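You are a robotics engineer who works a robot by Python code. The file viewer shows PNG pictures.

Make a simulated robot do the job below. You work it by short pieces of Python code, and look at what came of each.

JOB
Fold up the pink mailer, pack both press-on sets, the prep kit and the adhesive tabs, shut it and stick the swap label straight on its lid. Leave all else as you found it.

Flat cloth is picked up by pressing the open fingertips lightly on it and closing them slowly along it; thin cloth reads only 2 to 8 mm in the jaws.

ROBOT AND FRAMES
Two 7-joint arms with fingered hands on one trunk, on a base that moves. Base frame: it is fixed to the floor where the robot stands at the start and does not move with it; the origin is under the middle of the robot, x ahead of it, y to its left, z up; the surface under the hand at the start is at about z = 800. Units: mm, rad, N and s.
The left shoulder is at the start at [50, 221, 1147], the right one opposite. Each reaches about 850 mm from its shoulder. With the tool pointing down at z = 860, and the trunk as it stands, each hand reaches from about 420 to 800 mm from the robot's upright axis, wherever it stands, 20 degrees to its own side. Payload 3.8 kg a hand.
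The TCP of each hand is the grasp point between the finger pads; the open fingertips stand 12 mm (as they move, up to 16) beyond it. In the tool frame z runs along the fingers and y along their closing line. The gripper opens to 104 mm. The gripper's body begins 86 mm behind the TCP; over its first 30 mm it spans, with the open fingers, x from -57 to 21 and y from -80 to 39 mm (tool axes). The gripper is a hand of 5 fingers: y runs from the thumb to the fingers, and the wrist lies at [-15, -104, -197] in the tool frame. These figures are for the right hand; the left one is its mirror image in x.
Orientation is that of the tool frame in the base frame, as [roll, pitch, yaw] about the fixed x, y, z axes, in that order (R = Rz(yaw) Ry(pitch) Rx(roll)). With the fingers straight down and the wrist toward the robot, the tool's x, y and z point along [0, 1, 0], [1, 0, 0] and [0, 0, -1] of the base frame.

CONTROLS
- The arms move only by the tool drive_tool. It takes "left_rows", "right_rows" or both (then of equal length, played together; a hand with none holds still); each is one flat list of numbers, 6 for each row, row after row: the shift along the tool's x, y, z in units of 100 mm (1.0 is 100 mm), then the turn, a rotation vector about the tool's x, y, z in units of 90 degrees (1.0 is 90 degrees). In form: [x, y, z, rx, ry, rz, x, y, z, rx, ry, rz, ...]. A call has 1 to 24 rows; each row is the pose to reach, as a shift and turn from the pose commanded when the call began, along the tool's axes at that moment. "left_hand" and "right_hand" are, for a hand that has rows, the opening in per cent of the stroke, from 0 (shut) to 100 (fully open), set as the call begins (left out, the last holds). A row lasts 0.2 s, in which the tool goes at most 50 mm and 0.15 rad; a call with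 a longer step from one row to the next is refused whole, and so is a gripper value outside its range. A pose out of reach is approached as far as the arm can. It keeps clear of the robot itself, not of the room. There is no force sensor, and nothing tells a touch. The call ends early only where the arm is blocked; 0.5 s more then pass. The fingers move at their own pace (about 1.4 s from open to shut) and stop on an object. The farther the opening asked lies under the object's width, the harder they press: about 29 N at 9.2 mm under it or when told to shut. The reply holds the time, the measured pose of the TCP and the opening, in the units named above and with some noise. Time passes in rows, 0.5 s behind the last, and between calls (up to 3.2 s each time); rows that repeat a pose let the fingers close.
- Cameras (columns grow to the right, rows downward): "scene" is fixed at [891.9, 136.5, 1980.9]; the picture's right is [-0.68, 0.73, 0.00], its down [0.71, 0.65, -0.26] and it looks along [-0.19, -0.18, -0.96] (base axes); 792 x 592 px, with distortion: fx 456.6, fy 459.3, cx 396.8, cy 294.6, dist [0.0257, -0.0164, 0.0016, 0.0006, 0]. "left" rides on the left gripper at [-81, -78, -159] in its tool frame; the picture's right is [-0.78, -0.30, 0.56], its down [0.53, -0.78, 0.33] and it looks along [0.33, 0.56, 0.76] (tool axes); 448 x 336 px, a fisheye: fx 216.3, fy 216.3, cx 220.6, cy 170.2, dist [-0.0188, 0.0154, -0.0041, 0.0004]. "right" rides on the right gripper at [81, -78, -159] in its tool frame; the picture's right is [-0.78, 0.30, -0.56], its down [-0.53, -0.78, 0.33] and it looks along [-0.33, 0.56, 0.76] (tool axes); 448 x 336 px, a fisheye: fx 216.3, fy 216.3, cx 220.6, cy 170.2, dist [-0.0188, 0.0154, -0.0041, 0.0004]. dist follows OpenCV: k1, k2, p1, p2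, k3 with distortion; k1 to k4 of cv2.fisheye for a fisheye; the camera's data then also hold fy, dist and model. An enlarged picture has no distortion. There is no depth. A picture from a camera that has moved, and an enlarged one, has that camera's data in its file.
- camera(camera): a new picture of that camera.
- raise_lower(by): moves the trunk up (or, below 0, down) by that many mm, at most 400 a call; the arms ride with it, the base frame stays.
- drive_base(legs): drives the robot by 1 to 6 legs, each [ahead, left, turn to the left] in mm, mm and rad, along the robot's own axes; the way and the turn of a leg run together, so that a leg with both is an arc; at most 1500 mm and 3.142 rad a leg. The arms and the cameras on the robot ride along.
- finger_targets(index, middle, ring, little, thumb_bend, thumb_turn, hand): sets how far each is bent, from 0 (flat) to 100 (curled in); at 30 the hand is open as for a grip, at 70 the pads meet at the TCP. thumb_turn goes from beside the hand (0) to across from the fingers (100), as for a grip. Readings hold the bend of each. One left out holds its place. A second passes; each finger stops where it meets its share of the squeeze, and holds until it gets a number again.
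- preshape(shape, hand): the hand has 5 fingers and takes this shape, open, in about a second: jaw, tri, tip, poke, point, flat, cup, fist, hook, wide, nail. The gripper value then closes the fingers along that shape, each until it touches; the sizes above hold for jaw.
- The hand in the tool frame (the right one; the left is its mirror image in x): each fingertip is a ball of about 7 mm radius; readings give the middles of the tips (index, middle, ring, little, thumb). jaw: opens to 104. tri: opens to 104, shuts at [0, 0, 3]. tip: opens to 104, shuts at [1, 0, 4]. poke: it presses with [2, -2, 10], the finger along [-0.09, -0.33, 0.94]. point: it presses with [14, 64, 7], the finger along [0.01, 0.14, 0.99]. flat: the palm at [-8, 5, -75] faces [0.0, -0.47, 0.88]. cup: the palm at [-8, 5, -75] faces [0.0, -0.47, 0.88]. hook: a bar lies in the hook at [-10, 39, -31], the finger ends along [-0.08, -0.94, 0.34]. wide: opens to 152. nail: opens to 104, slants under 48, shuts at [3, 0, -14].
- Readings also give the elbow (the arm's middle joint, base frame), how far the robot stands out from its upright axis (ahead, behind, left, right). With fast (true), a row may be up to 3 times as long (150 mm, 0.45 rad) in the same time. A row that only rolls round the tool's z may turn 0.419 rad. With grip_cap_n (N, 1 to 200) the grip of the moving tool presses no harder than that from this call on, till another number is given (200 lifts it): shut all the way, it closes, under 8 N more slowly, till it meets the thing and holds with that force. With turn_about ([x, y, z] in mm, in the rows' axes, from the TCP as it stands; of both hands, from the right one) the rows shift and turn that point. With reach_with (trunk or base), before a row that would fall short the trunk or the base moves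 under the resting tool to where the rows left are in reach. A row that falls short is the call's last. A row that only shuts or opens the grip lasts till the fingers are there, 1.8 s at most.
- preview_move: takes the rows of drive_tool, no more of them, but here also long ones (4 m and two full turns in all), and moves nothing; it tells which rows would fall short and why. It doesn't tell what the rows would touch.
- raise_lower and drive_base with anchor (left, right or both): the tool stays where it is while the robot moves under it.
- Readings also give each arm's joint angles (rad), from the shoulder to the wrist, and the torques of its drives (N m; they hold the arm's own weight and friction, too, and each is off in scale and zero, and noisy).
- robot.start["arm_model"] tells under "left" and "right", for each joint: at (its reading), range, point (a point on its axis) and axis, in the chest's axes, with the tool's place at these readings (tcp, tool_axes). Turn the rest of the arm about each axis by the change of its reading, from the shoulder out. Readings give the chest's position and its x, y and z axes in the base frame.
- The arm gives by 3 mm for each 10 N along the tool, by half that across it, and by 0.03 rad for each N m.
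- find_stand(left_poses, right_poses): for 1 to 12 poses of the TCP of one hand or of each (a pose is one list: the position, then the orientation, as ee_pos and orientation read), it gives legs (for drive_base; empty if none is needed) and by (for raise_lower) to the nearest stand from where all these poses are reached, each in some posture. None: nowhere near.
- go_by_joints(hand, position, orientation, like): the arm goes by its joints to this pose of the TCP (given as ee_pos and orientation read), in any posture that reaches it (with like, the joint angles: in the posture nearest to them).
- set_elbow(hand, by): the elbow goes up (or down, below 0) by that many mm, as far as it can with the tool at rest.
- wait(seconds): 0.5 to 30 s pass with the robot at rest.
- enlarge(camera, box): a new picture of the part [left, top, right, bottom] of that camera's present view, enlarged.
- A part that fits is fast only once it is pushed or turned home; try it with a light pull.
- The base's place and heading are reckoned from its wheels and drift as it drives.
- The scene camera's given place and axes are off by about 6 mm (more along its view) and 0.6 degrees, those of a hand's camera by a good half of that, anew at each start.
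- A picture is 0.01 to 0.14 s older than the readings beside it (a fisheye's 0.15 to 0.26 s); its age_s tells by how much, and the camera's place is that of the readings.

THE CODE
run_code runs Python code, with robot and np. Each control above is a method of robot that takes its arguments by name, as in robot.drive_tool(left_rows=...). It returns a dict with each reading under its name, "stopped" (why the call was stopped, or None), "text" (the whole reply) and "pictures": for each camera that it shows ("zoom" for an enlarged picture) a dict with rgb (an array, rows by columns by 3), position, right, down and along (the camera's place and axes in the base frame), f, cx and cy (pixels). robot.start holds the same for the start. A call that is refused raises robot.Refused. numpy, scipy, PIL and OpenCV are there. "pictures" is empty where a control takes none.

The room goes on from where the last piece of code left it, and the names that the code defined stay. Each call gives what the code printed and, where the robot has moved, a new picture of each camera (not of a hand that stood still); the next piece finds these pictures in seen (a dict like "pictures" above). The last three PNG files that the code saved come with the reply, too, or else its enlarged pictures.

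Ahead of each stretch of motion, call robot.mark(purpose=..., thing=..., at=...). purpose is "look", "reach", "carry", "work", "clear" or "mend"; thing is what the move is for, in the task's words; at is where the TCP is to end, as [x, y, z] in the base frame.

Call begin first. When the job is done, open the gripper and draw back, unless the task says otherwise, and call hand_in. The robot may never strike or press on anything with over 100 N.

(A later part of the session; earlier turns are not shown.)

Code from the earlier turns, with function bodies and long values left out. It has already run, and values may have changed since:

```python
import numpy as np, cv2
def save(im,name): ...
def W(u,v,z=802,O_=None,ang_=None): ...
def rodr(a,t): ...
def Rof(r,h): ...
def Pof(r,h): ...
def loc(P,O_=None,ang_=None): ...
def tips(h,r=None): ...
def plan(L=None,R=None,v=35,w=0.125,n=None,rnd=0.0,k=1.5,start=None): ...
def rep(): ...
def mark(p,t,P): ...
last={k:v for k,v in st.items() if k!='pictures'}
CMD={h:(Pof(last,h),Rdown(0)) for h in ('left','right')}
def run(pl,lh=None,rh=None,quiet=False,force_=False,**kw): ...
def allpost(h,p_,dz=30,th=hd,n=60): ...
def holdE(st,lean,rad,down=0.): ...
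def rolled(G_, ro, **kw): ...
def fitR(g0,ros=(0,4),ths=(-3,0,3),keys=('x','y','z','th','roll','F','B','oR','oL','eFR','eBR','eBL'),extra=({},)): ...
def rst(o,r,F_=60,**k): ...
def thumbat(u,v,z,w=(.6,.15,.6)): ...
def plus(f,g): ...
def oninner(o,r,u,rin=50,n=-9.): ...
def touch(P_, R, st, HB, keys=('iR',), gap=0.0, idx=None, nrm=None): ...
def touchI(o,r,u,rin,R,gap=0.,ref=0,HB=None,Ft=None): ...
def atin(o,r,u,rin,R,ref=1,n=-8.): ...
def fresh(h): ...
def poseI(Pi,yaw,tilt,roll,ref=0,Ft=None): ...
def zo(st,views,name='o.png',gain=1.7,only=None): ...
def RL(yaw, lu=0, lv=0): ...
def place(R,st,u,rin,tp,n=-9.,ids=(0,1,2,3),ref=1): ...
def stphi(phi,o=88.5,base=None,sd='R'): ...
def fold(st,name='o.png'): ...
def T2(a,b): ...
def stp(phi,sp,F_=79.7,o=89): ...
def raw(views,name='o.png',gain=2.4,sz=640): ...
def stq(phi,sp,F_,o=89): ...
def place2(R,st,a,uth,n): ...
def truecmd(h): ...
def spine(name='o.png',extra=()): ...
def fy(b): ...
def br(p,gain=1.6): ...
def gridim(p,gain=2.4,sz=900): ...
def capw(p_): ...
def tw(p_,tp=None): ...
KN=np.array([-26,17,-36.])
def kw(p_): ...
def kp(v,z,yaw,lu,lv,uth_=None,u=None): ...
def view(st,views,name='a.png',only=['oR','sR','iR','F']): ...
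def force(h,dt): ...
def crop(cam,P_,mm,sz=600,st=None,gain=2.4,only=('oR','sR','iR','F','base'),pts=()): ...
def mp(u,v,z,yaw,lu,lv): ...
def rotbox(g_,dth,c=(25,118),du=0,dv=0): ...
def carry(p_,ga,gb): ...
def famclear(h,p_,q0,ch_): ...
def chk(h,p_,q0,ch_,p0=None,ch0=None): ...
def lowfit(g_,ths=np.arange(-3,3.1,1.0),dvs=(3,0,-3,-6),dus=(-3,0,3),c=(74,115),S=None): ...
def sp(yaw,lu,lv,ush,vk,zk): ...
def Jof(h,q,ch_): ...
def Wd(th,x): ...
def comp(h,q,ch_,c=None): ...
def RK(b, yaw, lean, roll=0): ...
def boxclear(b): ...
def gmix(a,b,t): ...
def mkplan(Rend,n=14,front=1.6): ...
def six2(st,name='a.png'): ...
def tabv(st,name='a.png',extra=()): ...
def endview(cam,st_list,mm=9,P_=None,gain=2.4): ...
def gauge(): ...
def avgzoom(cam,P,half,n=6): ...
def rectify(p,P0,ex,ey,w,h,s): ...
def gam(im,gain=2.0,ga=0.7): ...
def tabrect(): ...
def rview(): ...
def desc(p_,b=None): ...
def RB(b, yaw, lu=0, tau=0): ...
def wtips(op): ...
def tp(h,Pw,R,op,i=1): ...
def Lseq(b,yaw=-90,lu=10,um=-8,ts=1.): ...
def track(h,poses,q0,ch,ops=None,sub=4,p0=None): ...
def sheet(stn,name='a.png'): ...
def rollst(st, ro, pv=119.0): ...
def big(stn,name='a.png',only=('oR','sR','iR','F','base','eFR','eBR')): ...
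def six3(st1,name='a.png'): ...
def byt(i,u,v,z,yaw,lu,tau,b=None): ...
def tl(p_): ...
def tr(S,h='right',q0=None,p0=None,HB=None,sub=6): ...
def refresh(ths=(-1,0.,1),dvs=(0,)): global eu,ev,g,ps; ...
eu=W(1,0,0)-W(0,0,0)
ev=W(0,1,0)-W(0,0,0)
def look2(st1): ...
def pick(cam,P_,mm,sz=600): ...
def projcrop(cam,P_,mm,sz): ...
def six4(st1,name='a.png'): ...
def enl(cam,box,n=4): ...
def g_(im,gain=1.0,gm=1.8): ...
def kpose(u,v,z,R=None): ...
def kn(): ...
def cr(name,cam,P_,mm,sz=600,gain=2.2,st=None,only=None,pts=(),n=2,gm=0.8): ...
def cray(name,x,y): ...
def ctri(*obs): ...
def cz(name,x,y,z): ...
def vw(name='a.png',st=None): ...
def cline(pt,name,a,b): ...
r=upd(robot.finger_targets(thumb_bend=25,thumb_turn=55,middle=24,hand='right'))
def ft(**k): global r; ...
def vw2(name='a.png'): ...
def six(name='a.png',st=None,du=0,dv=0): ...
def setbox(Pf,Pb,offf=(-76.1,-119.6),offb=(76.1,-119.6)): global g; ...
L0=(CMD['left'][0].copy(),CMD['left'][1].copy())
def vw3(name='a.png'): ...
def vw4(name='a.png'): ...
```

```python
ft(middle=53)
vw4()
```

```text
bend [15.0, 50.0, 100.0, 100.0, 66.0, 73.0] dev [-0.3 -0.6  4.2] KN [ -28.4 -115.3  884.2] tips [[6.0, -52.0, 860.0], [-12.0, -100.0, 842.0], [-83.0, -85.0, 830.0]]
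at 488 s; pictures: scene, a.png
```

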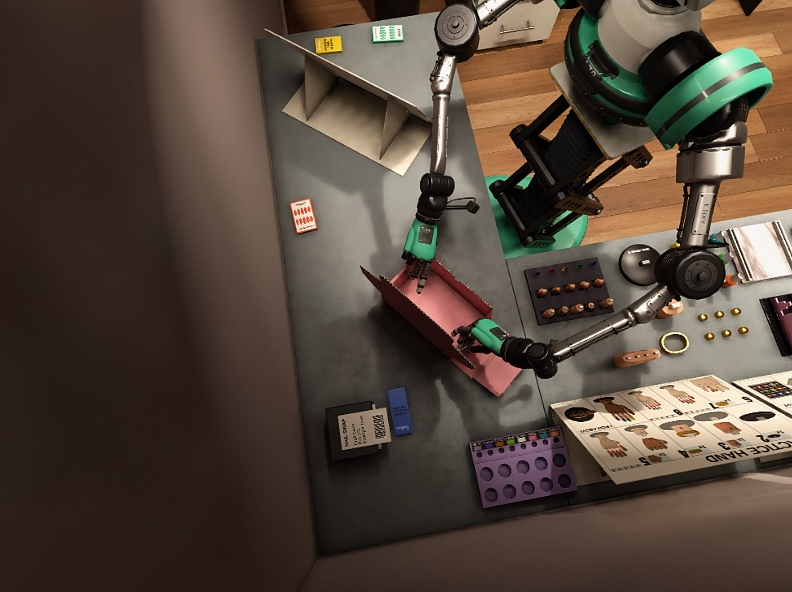

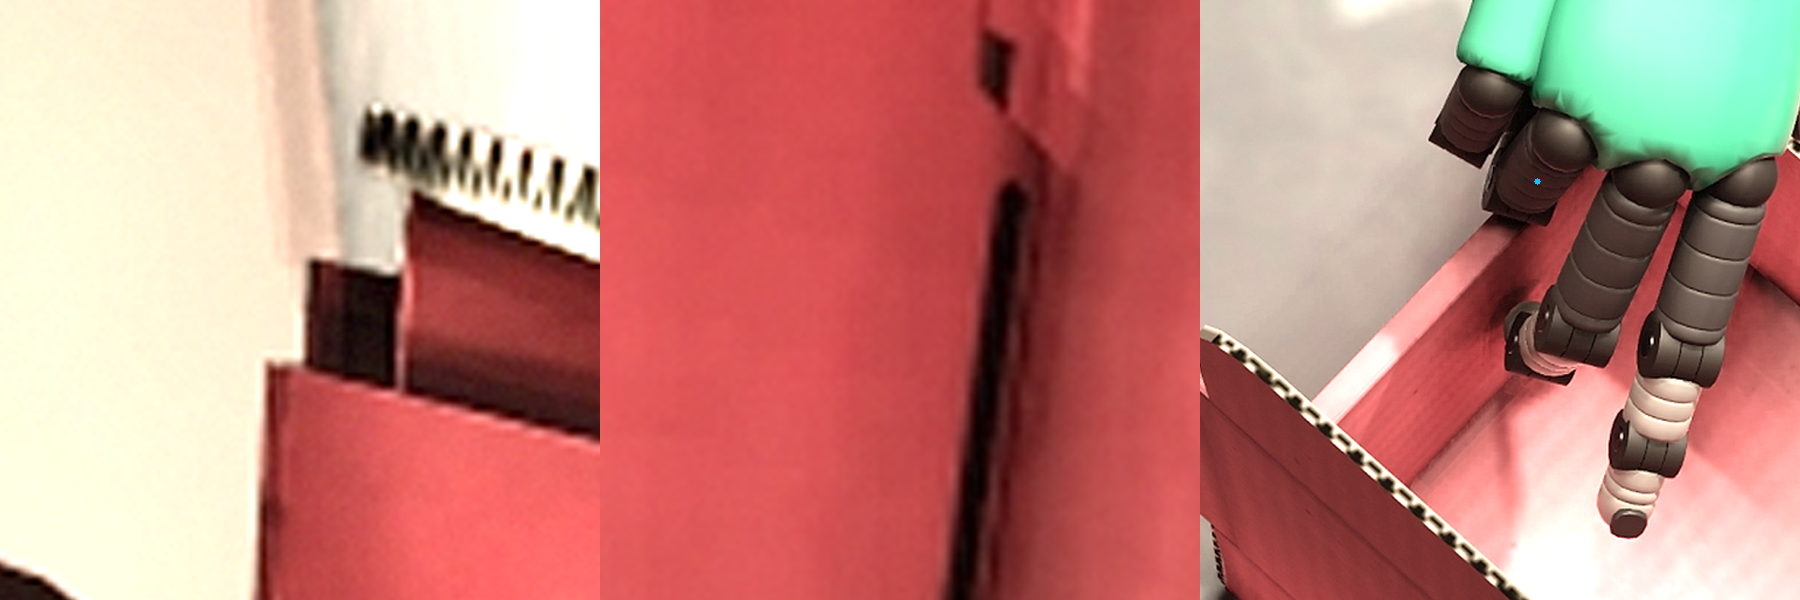

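```python
ft(middle=33)
vw4('b.png')
ft(thumb_bend=77,thumb_turn=71)
vw4()
```

```text
bend [15.0, 34.0, 100.0, 100.0, 44.0, 70.0] dev [ 0.2 -0.8  4.4] KN [ -28.  -115.5  884.4] tips [[7.0, -52.0, 860.0], [4.0, -88.0, 845.0], [-83.0, -81.0, 832.0]]
bend [15.0, 35.0, 100.0, 100.0, 55.0, 76.0] dev [ 0.3 -0.7  5.2] KN [ -28.2 -115.3  885.3] tips [[7.0, -52.0, 861.0], [2.0, -88.0, 846.0], [-92.0, -101.0, 828.0]]
at 490 s; pictures: scene, right, b.png, a.png
```

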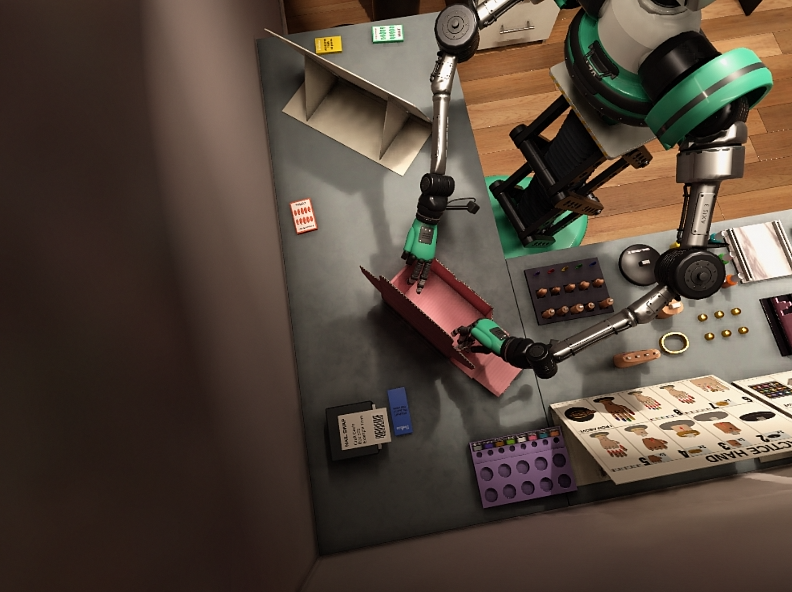

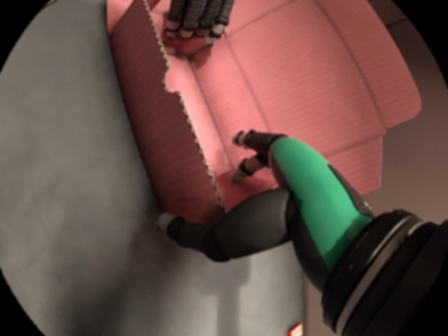

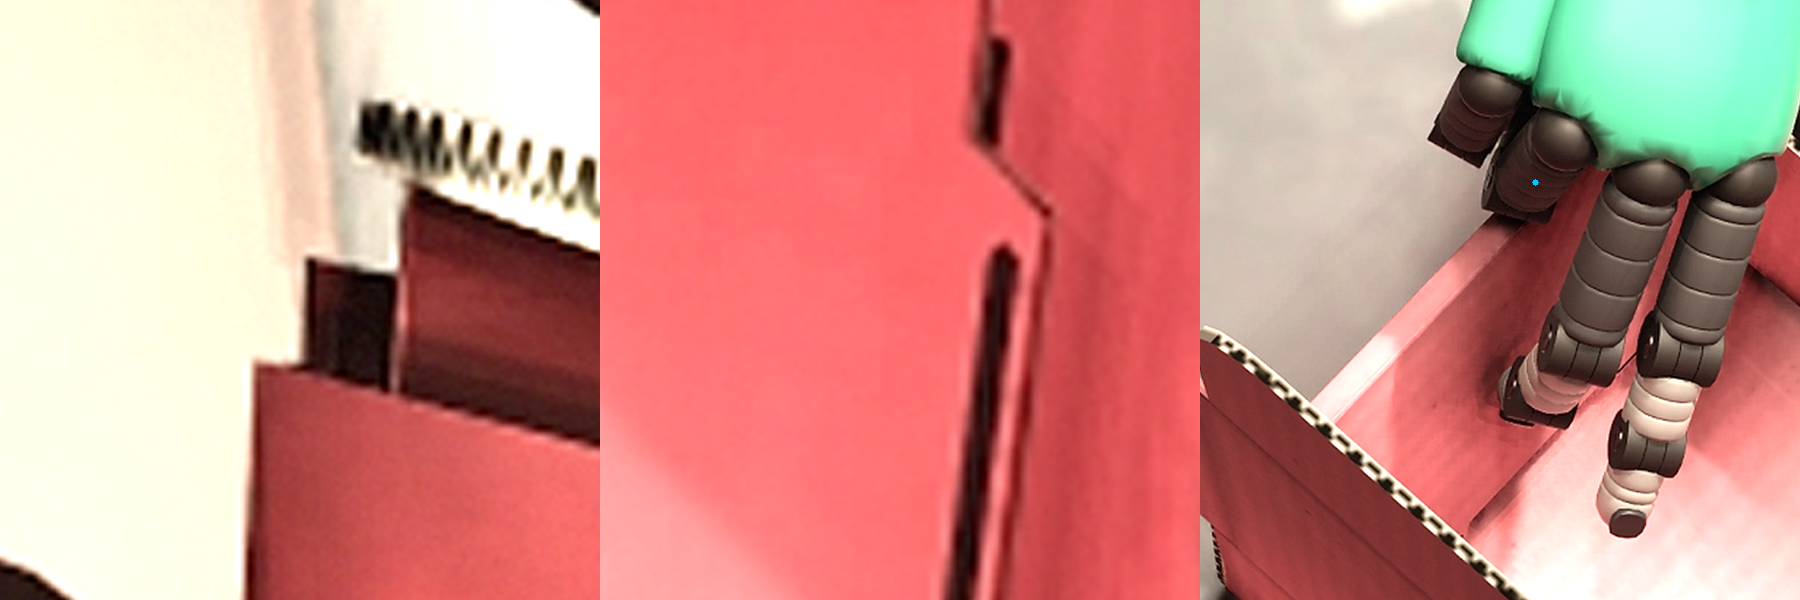

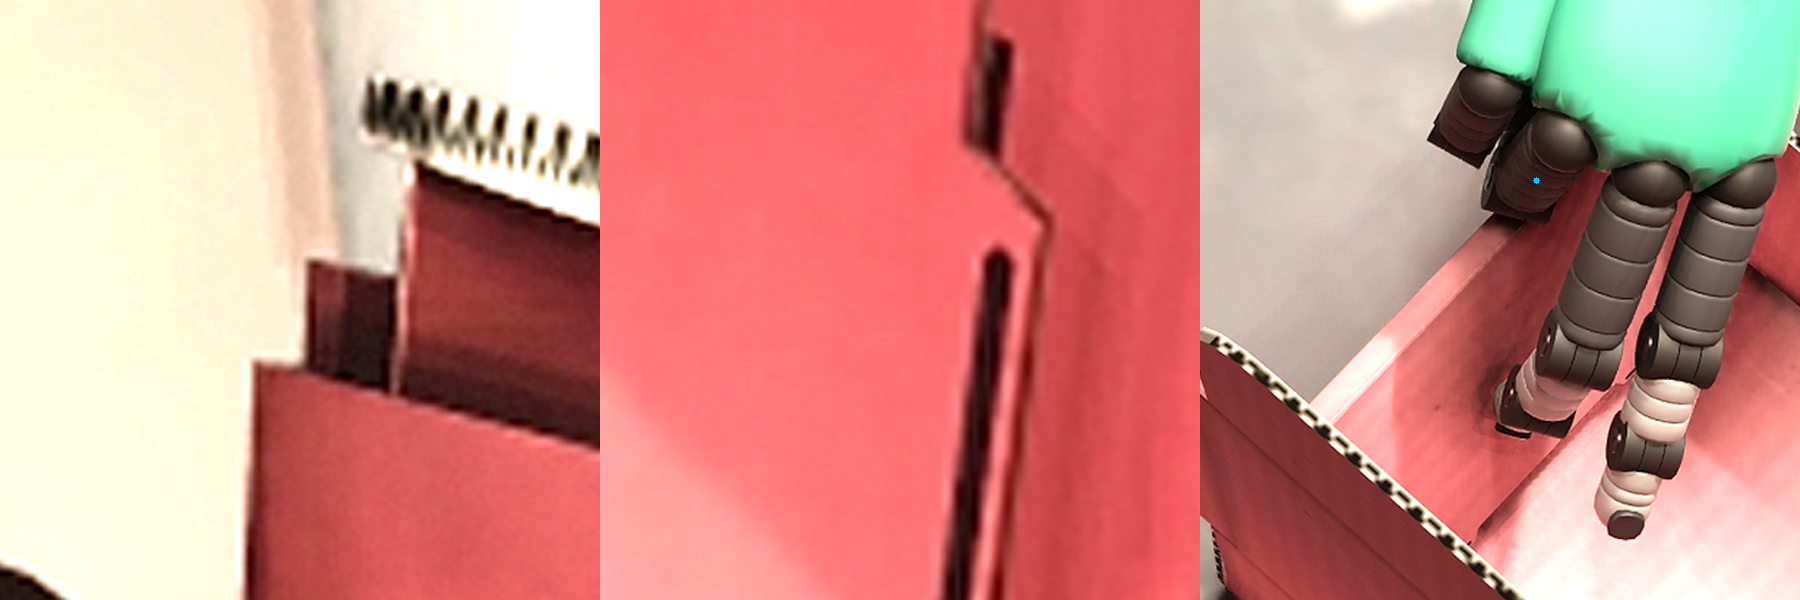

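```python
def ftips(h='right'):
    q=robot.preview_move(**{h+'_rows':[0.]*6}); T=np.array(q[[x for x in q if 'fingertips' in x][0]],float)
    return (T-CMD[h][0])@CMD[h][1]
T=ftips(); print(T.round(1)); print(loc(Pof(last,'right')+T@Rof(last,'right').T).round())
print(r['text'])
vw2()
```

```text
[[  9.2  78.9  -8. ]
 [-12.3  50.1   8.2]
 [-25.6  -9.6 -61.8]
 [-36.7  -9.4 -67.2]
 [ 37.4 -32.9  -1.6]]
[[   7.  -52.  861.]
 [   2.  -88.  846.]
 [ -56. -129.  905.]
 [ -51. -137.  913.]
 [ -93. -100.  828.]]
clock: 490.5
left_ee_pos: [639.8, 150.3, 832.5]
left_orientation: [3.137, -0.569, -0.433]
left_opening: 0.0
left_shape: wide
left_bend: [71.0, 71.0, 72.0, 51.0, 67.0, 100.0]
left_fingertips: [[-6.3, 1.8, 3.1], [11.0, -0.3, 4.0], [27.0, -0.2, -1.4], [43.6, 33.5, -10.7], [3.5, -10.8, 2.7]]
left_joint angles: [0.7, 0.995, -0.86, 1.119, 2.08, -0.965, -2.238]
left_joint torques: [8.26, 6.31, 7.9, 2.1, 1.12, -0.08, -0.19]
left_elbow: [301.8, 367.6, 1113.3]
right_ee_pos: [574.5, -87.6, 841.5]
right_orientation: [2.958, 0.257, 2.205]
right_opening: 101.1
right_shape: fingers
right_bend: [15.0, 35.0, 100.0, 100.0, 55.0, 76.0]
right_fingertips: [[9.3, 78.9, -8.2], [-12.5, 49.7, 8.2], [-25.4, -9.6, -61.6], [-36.7, -9.0, -67.2], [36.4, -32.7, -1.6]]
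right_joint angles: [1.283, 0.126, -1.794, 1.122, -2.361, 0.421, -2.737]
right_joint torques: [11.68, -2.23, 3.29, 0.96, 0.31, 0.11, 0.07]
right_elbow: [197.6, -318.5, 1138.6]
trunk travel left (down, up): [-317.0, 139.0]
robot x, y, heading: [2.6, 0.9, -0.368]
stands out: [618.0, 345.0, 542.0, 331.0]
chest position: [-14.9, 4.8, 1246.3]
chest axes: [[0.9325, -0.3575, -0.0518], [0.358, 0.9337, 0.0002], [0.0484, -0.0187, 0.9987]]
at 490 s; pictures: scene, a.png
```

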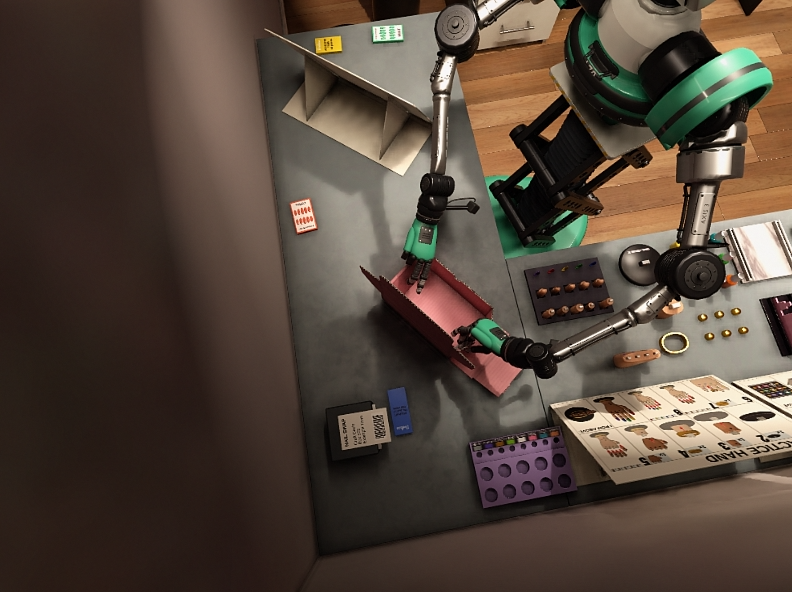

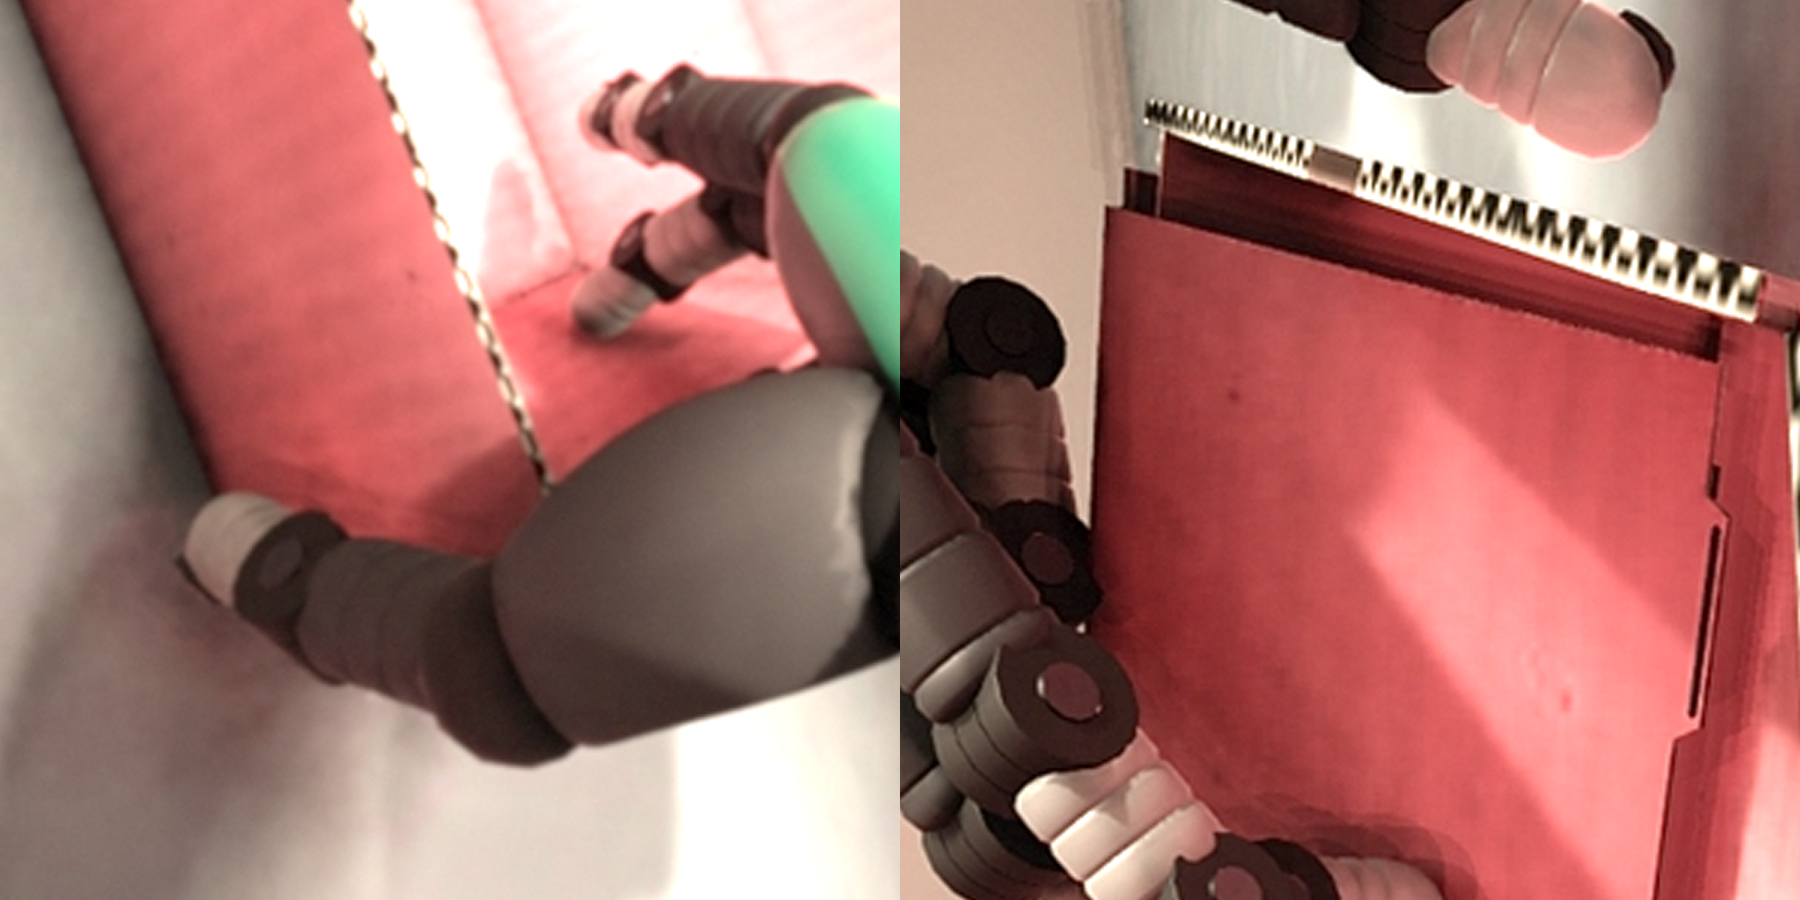

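```python
ft(thumb_bend=74,thumb_turn=61,middle=38)
print(np.array(r['right_fingertips'])[4])
vw4()
```

```text
bend [15.0, 40.0, 99.0, 100.0, 80.0, 70.0] dev [-0.8 -3.2  3.1] KN [ -29.  -117.5  883.2] tips [[5.0, -54.0, 858.0], [-3.0, -92.0, 846.0], [-76.0, -76.0, 835.0]]
[45.7 -0.9 -7.2]
at 492 s; pictures: scene, right, a.png
```

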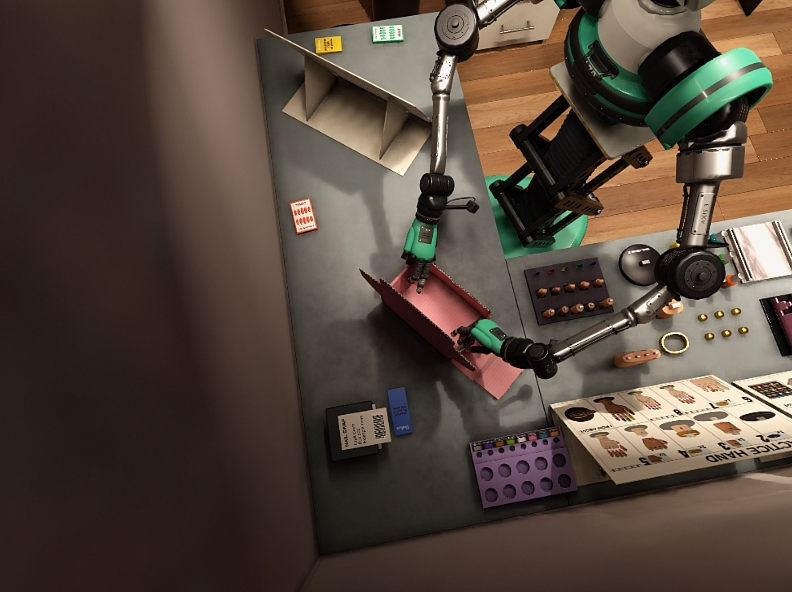

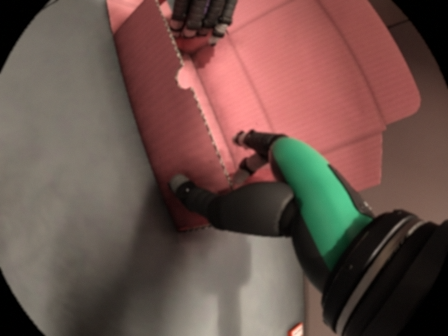

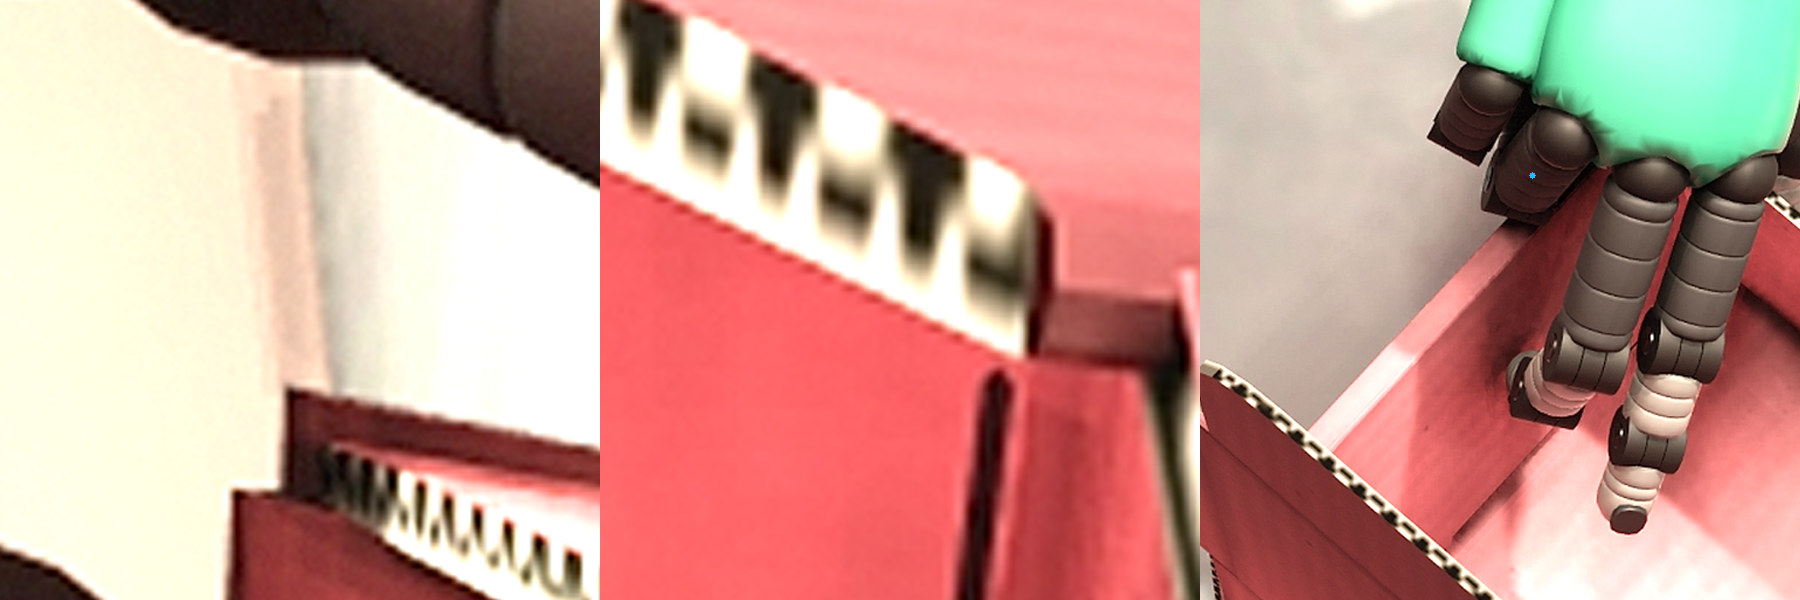

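```python
six('a.png',du=8,dv=0)
```

```text
at 492 s; pictures: a.png
```

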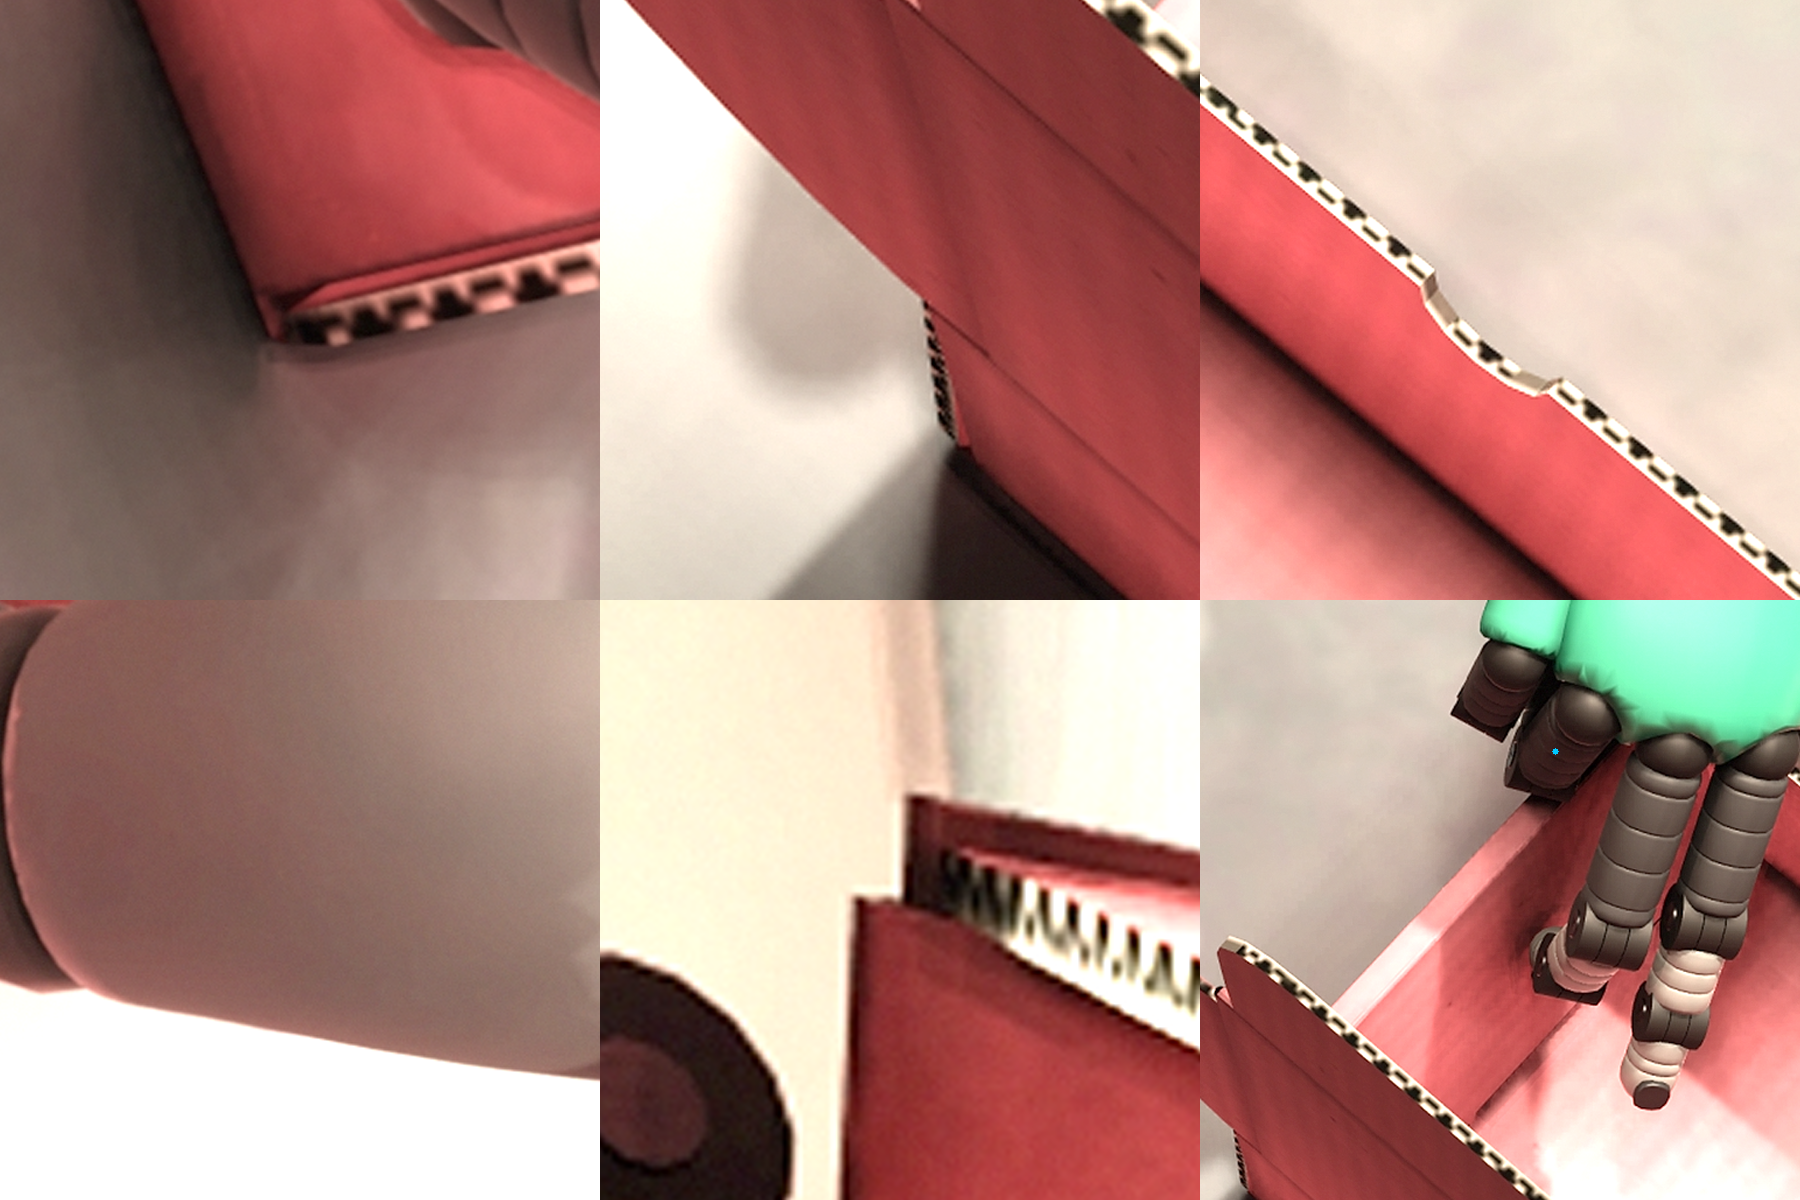

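```python
Pf=cz('r2',277,340,802); Pb=cz('s2',365,450,802); print(loc(Pf).round(1),loc(Pb).round(1))
setbox(Pf,Pb)
print('notch',loc(cz('s3',228,270,876)).round(1),loc(cz('s3',355,382,876)).round(1))
print('spine outer edge',loc(cz('s4',135,403,878)).round(1),loc(cz('s4',325,200,878)).round(1))
print('spine inner edge',loc(cz('s4',158,420,880.3)).round(1),loc(cz('s4',350,213,880.3)).round(1))
print('KN',kn(),kw(CMD['right']).round(1),loc(tips('right'))[[0,1,4]].round()); rep()
```

```text
[ -68.3 -117.8  802. ] [  82.5 -112.2  802. ]
len 150.9 dth 2.12 centre moved [2.7 4.6]
notch [-70.7 -11.6 876. ] [-69.8  10.8 876. ]
spine outer edge [  42.1 -120.3  878. ] [ -24.  -119.5  878. ]
spine inner edge [  42.2 -113.2  880.3] [ -24.8 -112.6  880.3]
KN [ -36.3 -120.8  883.2] [ -35.1 -117.8  880. ] [[  1. -59. 858.]
 [ -9. -97. 846.]
 [-82. -78. 835.]]
L loc [ 20.6 123.8 834.8] dev [0.  0.4 1.2] drot [-0.2  0.1  0.3] open 0.0 q [ 0.7   0.99 -0.86  1.12  2.08 -0.96 -2.24] elb [ 303.  370. 1118.]
R loc [ -53.6 -114.1  839.4] dev [-0.9 -3.1  3.1] drot [-0.1 -0.4  0.1] open 72.1 q [ 1.29  0.13 -1.8   1.12 -2.34  0.42 -2.75] elb [ 196. -324. 1138.]
  sign clr 27 chest [-14.7, 4.5, 1246.3] t 491.8 stopped None
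at 492 s; pictures: none, as the robot has not moved
```

```python
def vw5(name='a.png'):
    ims=[cr('l2','left',W(-74,-116,876),15,gain=3.5),cr('l3','left',W(-25,-112,805),16,gain=2.8,n=4),cr('s4','scene',W(-15,-108,860),60,gain=2.2,pts=[Pof(last,'right')+Rof(last,'right')@KN])]
    save(np.hstack(ims),name)
ft(middle=46); vw5('b.png')
ft(middle=50); vw5()
```

```text
bend [15.0, 43.0, 100.0, 100.0, 79.0, 61.0] dev [-1.  -2.1  2.3] KN [ -36.4 -120.2  882.4] tips [[1.0, -58.0, 858.0], [-13.0, -97.0, 845.0], [-84.0, -70.0, 836.0]]
bend [15.0, 48.0, 100.0, 100.0, 79.0, 63.0] dev [-1.2 -1.9  2.3] KN [ -36.6 -120.1  882.3] tips [[1.0, -58.0, 858.0], [-18.0, -100.0, 844.0], [-84.0, -71.0, 836.0]]
at 494 s; pictures: scene, b.png, a.png
```

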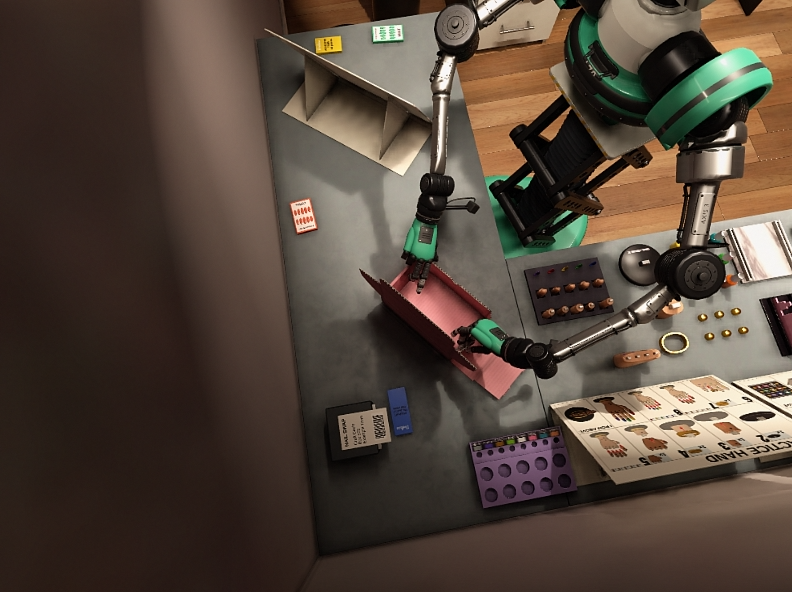

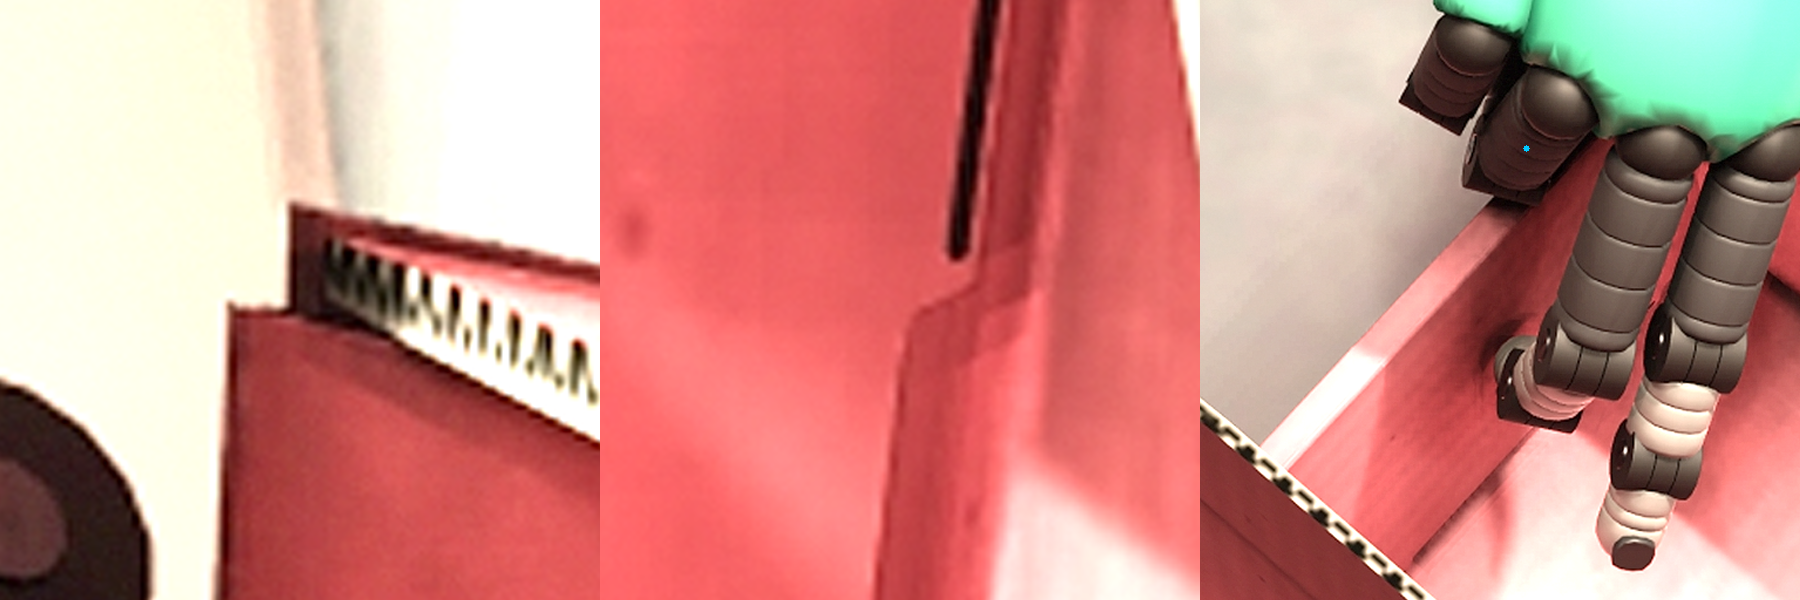

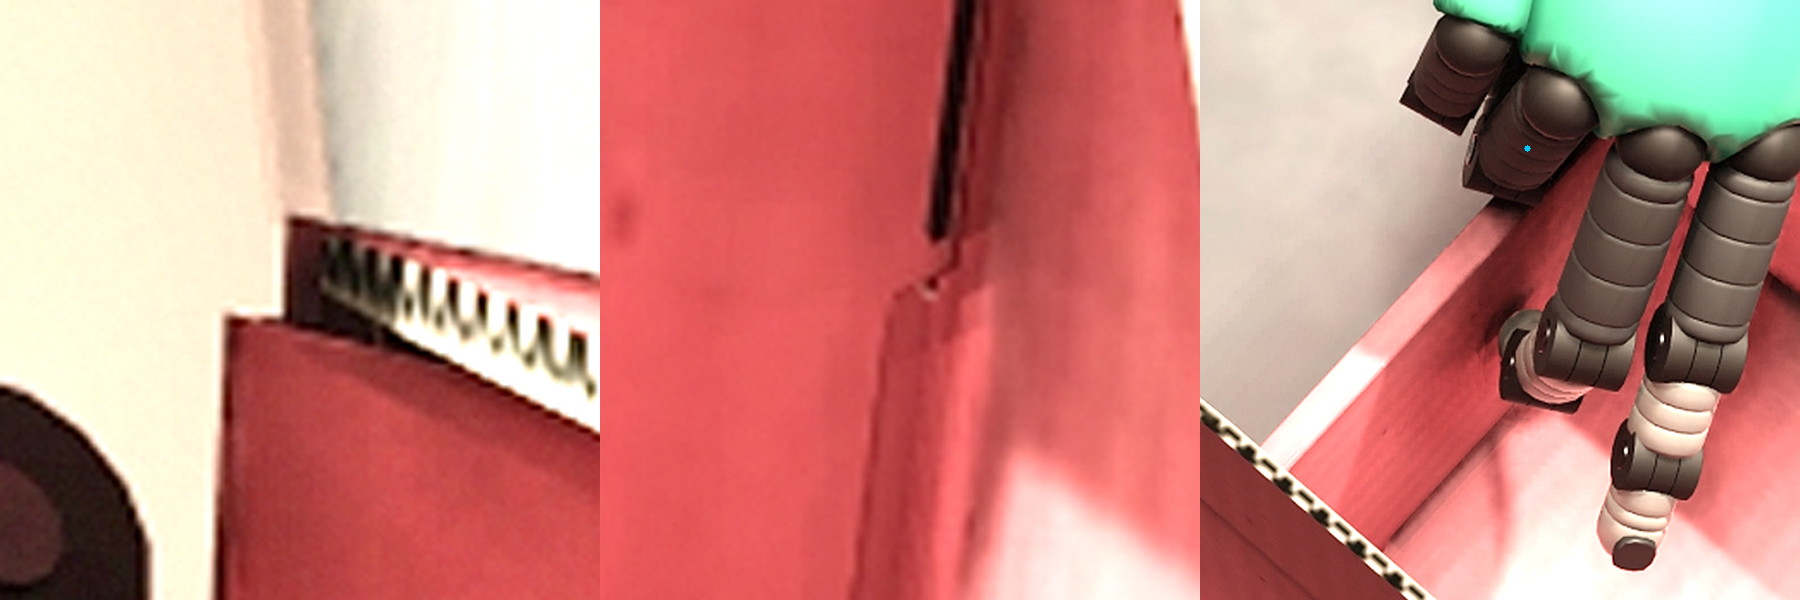

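```python
Pm,Rm=Pof(last,'right'),Rof(last,'right'); T=tips('right')
ax=T[1]-T[4]; ax/=np.linalg.norm(ax)
def rotp(p_,c,ax,deg):
    Q=rodr(ax,np.radians(deg)); return (c+Q@(p_[0]-c),Q@p_[1])
for axn,a in (('tips',ax),('u',eu)):
  for d in (-8,-11):
    c=T[4] if axn=='tips' else (T[1]+T[4])/2
    p_=rotp((Pm,Rm),c,a,d)
    print(axn,d,'KN',kw(p_).round(1),loc(p_[0]+np.array(r['right_fingertips'])[[0,1,4]]@p_[1].T).round().tolist(),tr([p_]))
print(robot.start['arm_model']['right'].keys() if isinstance(robot.start['arm_model']['right'],dict) else None)
```

```text
tips -8 KN [ -34.6 -114.8  885.5] [[2.0, -57.0, 851.0], [-18.0, -100.0, 844.0], [-84.0, -71.0, 836.0]] (['e0 m0.23 c36'], array([ 1.33,  0.06, -1.83,  1.09, -2.3 ,  0.56, -2.78]), array([ 208., -304., 1152.]))
tips -11 KN [ -33.8 -112.7  886.5] [[2.0, -57.0, 849.0], [-18.0, -100.0, 844.0], [-84.0, -71.0, 836.0]] (['e0 m0.21 c41'], array([ 1.35,  0.03, -1.85,  1.07, -2.28,  0.61, -2.8 ]), array([ 212., -296., 1157.]))
u -8 KN [ -36.6 -113.9  886.7] [[1.0, -56.0, 854.0], [-18.0, -100.0, 846.0], [-84.0, -72.0, 834.0]] (['e0 m0.29 c35'], array([ 1.31,  0.09, -1.82,  1.14, -2.44,  0.55, -2.71]), array([ 203., -310., 1146.]))
u -11 KN [ -36.6 -111.4  888.1] [[1.0, -55.0, 852.0], [-18.0, -99.0, 847.0], [-84.0, -72.0, 834.0]] (['e0 m0.29 c38'], array([ 1.32,  0.06, -1.83,  1.13, -2.46,  0.6 , -2.71]), array([ 206., -305., 1148.]))
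dict_keys(['at', 'range', 'point', 'axis', 'slides', 'tcp', 'tool_axes'])
at 494 s; pictures: none, as the robot has not moved
```

```python
mark('work','pink mailer: press the right wall home',W(-52,-110,842))
run(plan(L=[(L0[0]+[0,0,-6],L0[1])],v=10),quiet=True)
c=(T[1]+T[4])/2; off=1.2*eu-1.0*ev
Rc=CMD['right'][1]
seq=[]
for d,dz in ((-2,2.0),(-6,2.5),(-10.5,1.5),(-10.5,-4.5)):
    p_=rotp((Pm,Rc),c,eu,d); seq.append((p_[0]+off+[0,0,dz],p_[1]))
print([kw(p_).round(1).tolist() for p_ in seq])
run(plan(R=seq,v=5,w=0.04),quiet=True); print('KN',kn())
run(plan(L=[(L0[0]+[0,0,1],L0[1])],v=10)); print('KN',kn(), loc(tips('right'))[[0,1,4]].round(), last['right_bend'])
vw5(); six('b.png')
```

```text
[[-35.1, -119.3, 885.4], [-35.1, -116.2, 888.1], [-35.1, -112.5, 889.3], [-35.1, -112.5, 883.3]]
KN [ -35.8 -111.1  885.1]
L loc [ 20.9 123.5 833.2] dev [ 0.3  0.  -0.4] drot [-0.2  0.1  0. ] open 0.0 q [ 0.69  1.   -0.85  1.12  2.08 -0.96 -2.24] elb [ 300.  371. 1110.]
R loc [ -51.  -113.5  839.2] dev [1.6 0.3 0.1] drot [ 0.  -0.1 -0.2] open 72.8 q [ 1.31  0.06 -1.84  1.11 -2.45  0.58 -2.72] elb [ 208. -301. 1146.]
  sign clr 37 chest [-13.1, 5.9, 1244.9] t 497.2 stopped None
KN [ -33.6 -112.3  883.4] [[   3.  -56.  848.]
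 [ -15. -101.  841.]
 [ -81.  -74.  829.]] [15.0, 47.0, 100.0, 100.0, 79.0, 63.0]
at 497 s; pictures: scene, right, a.png, b.png
```

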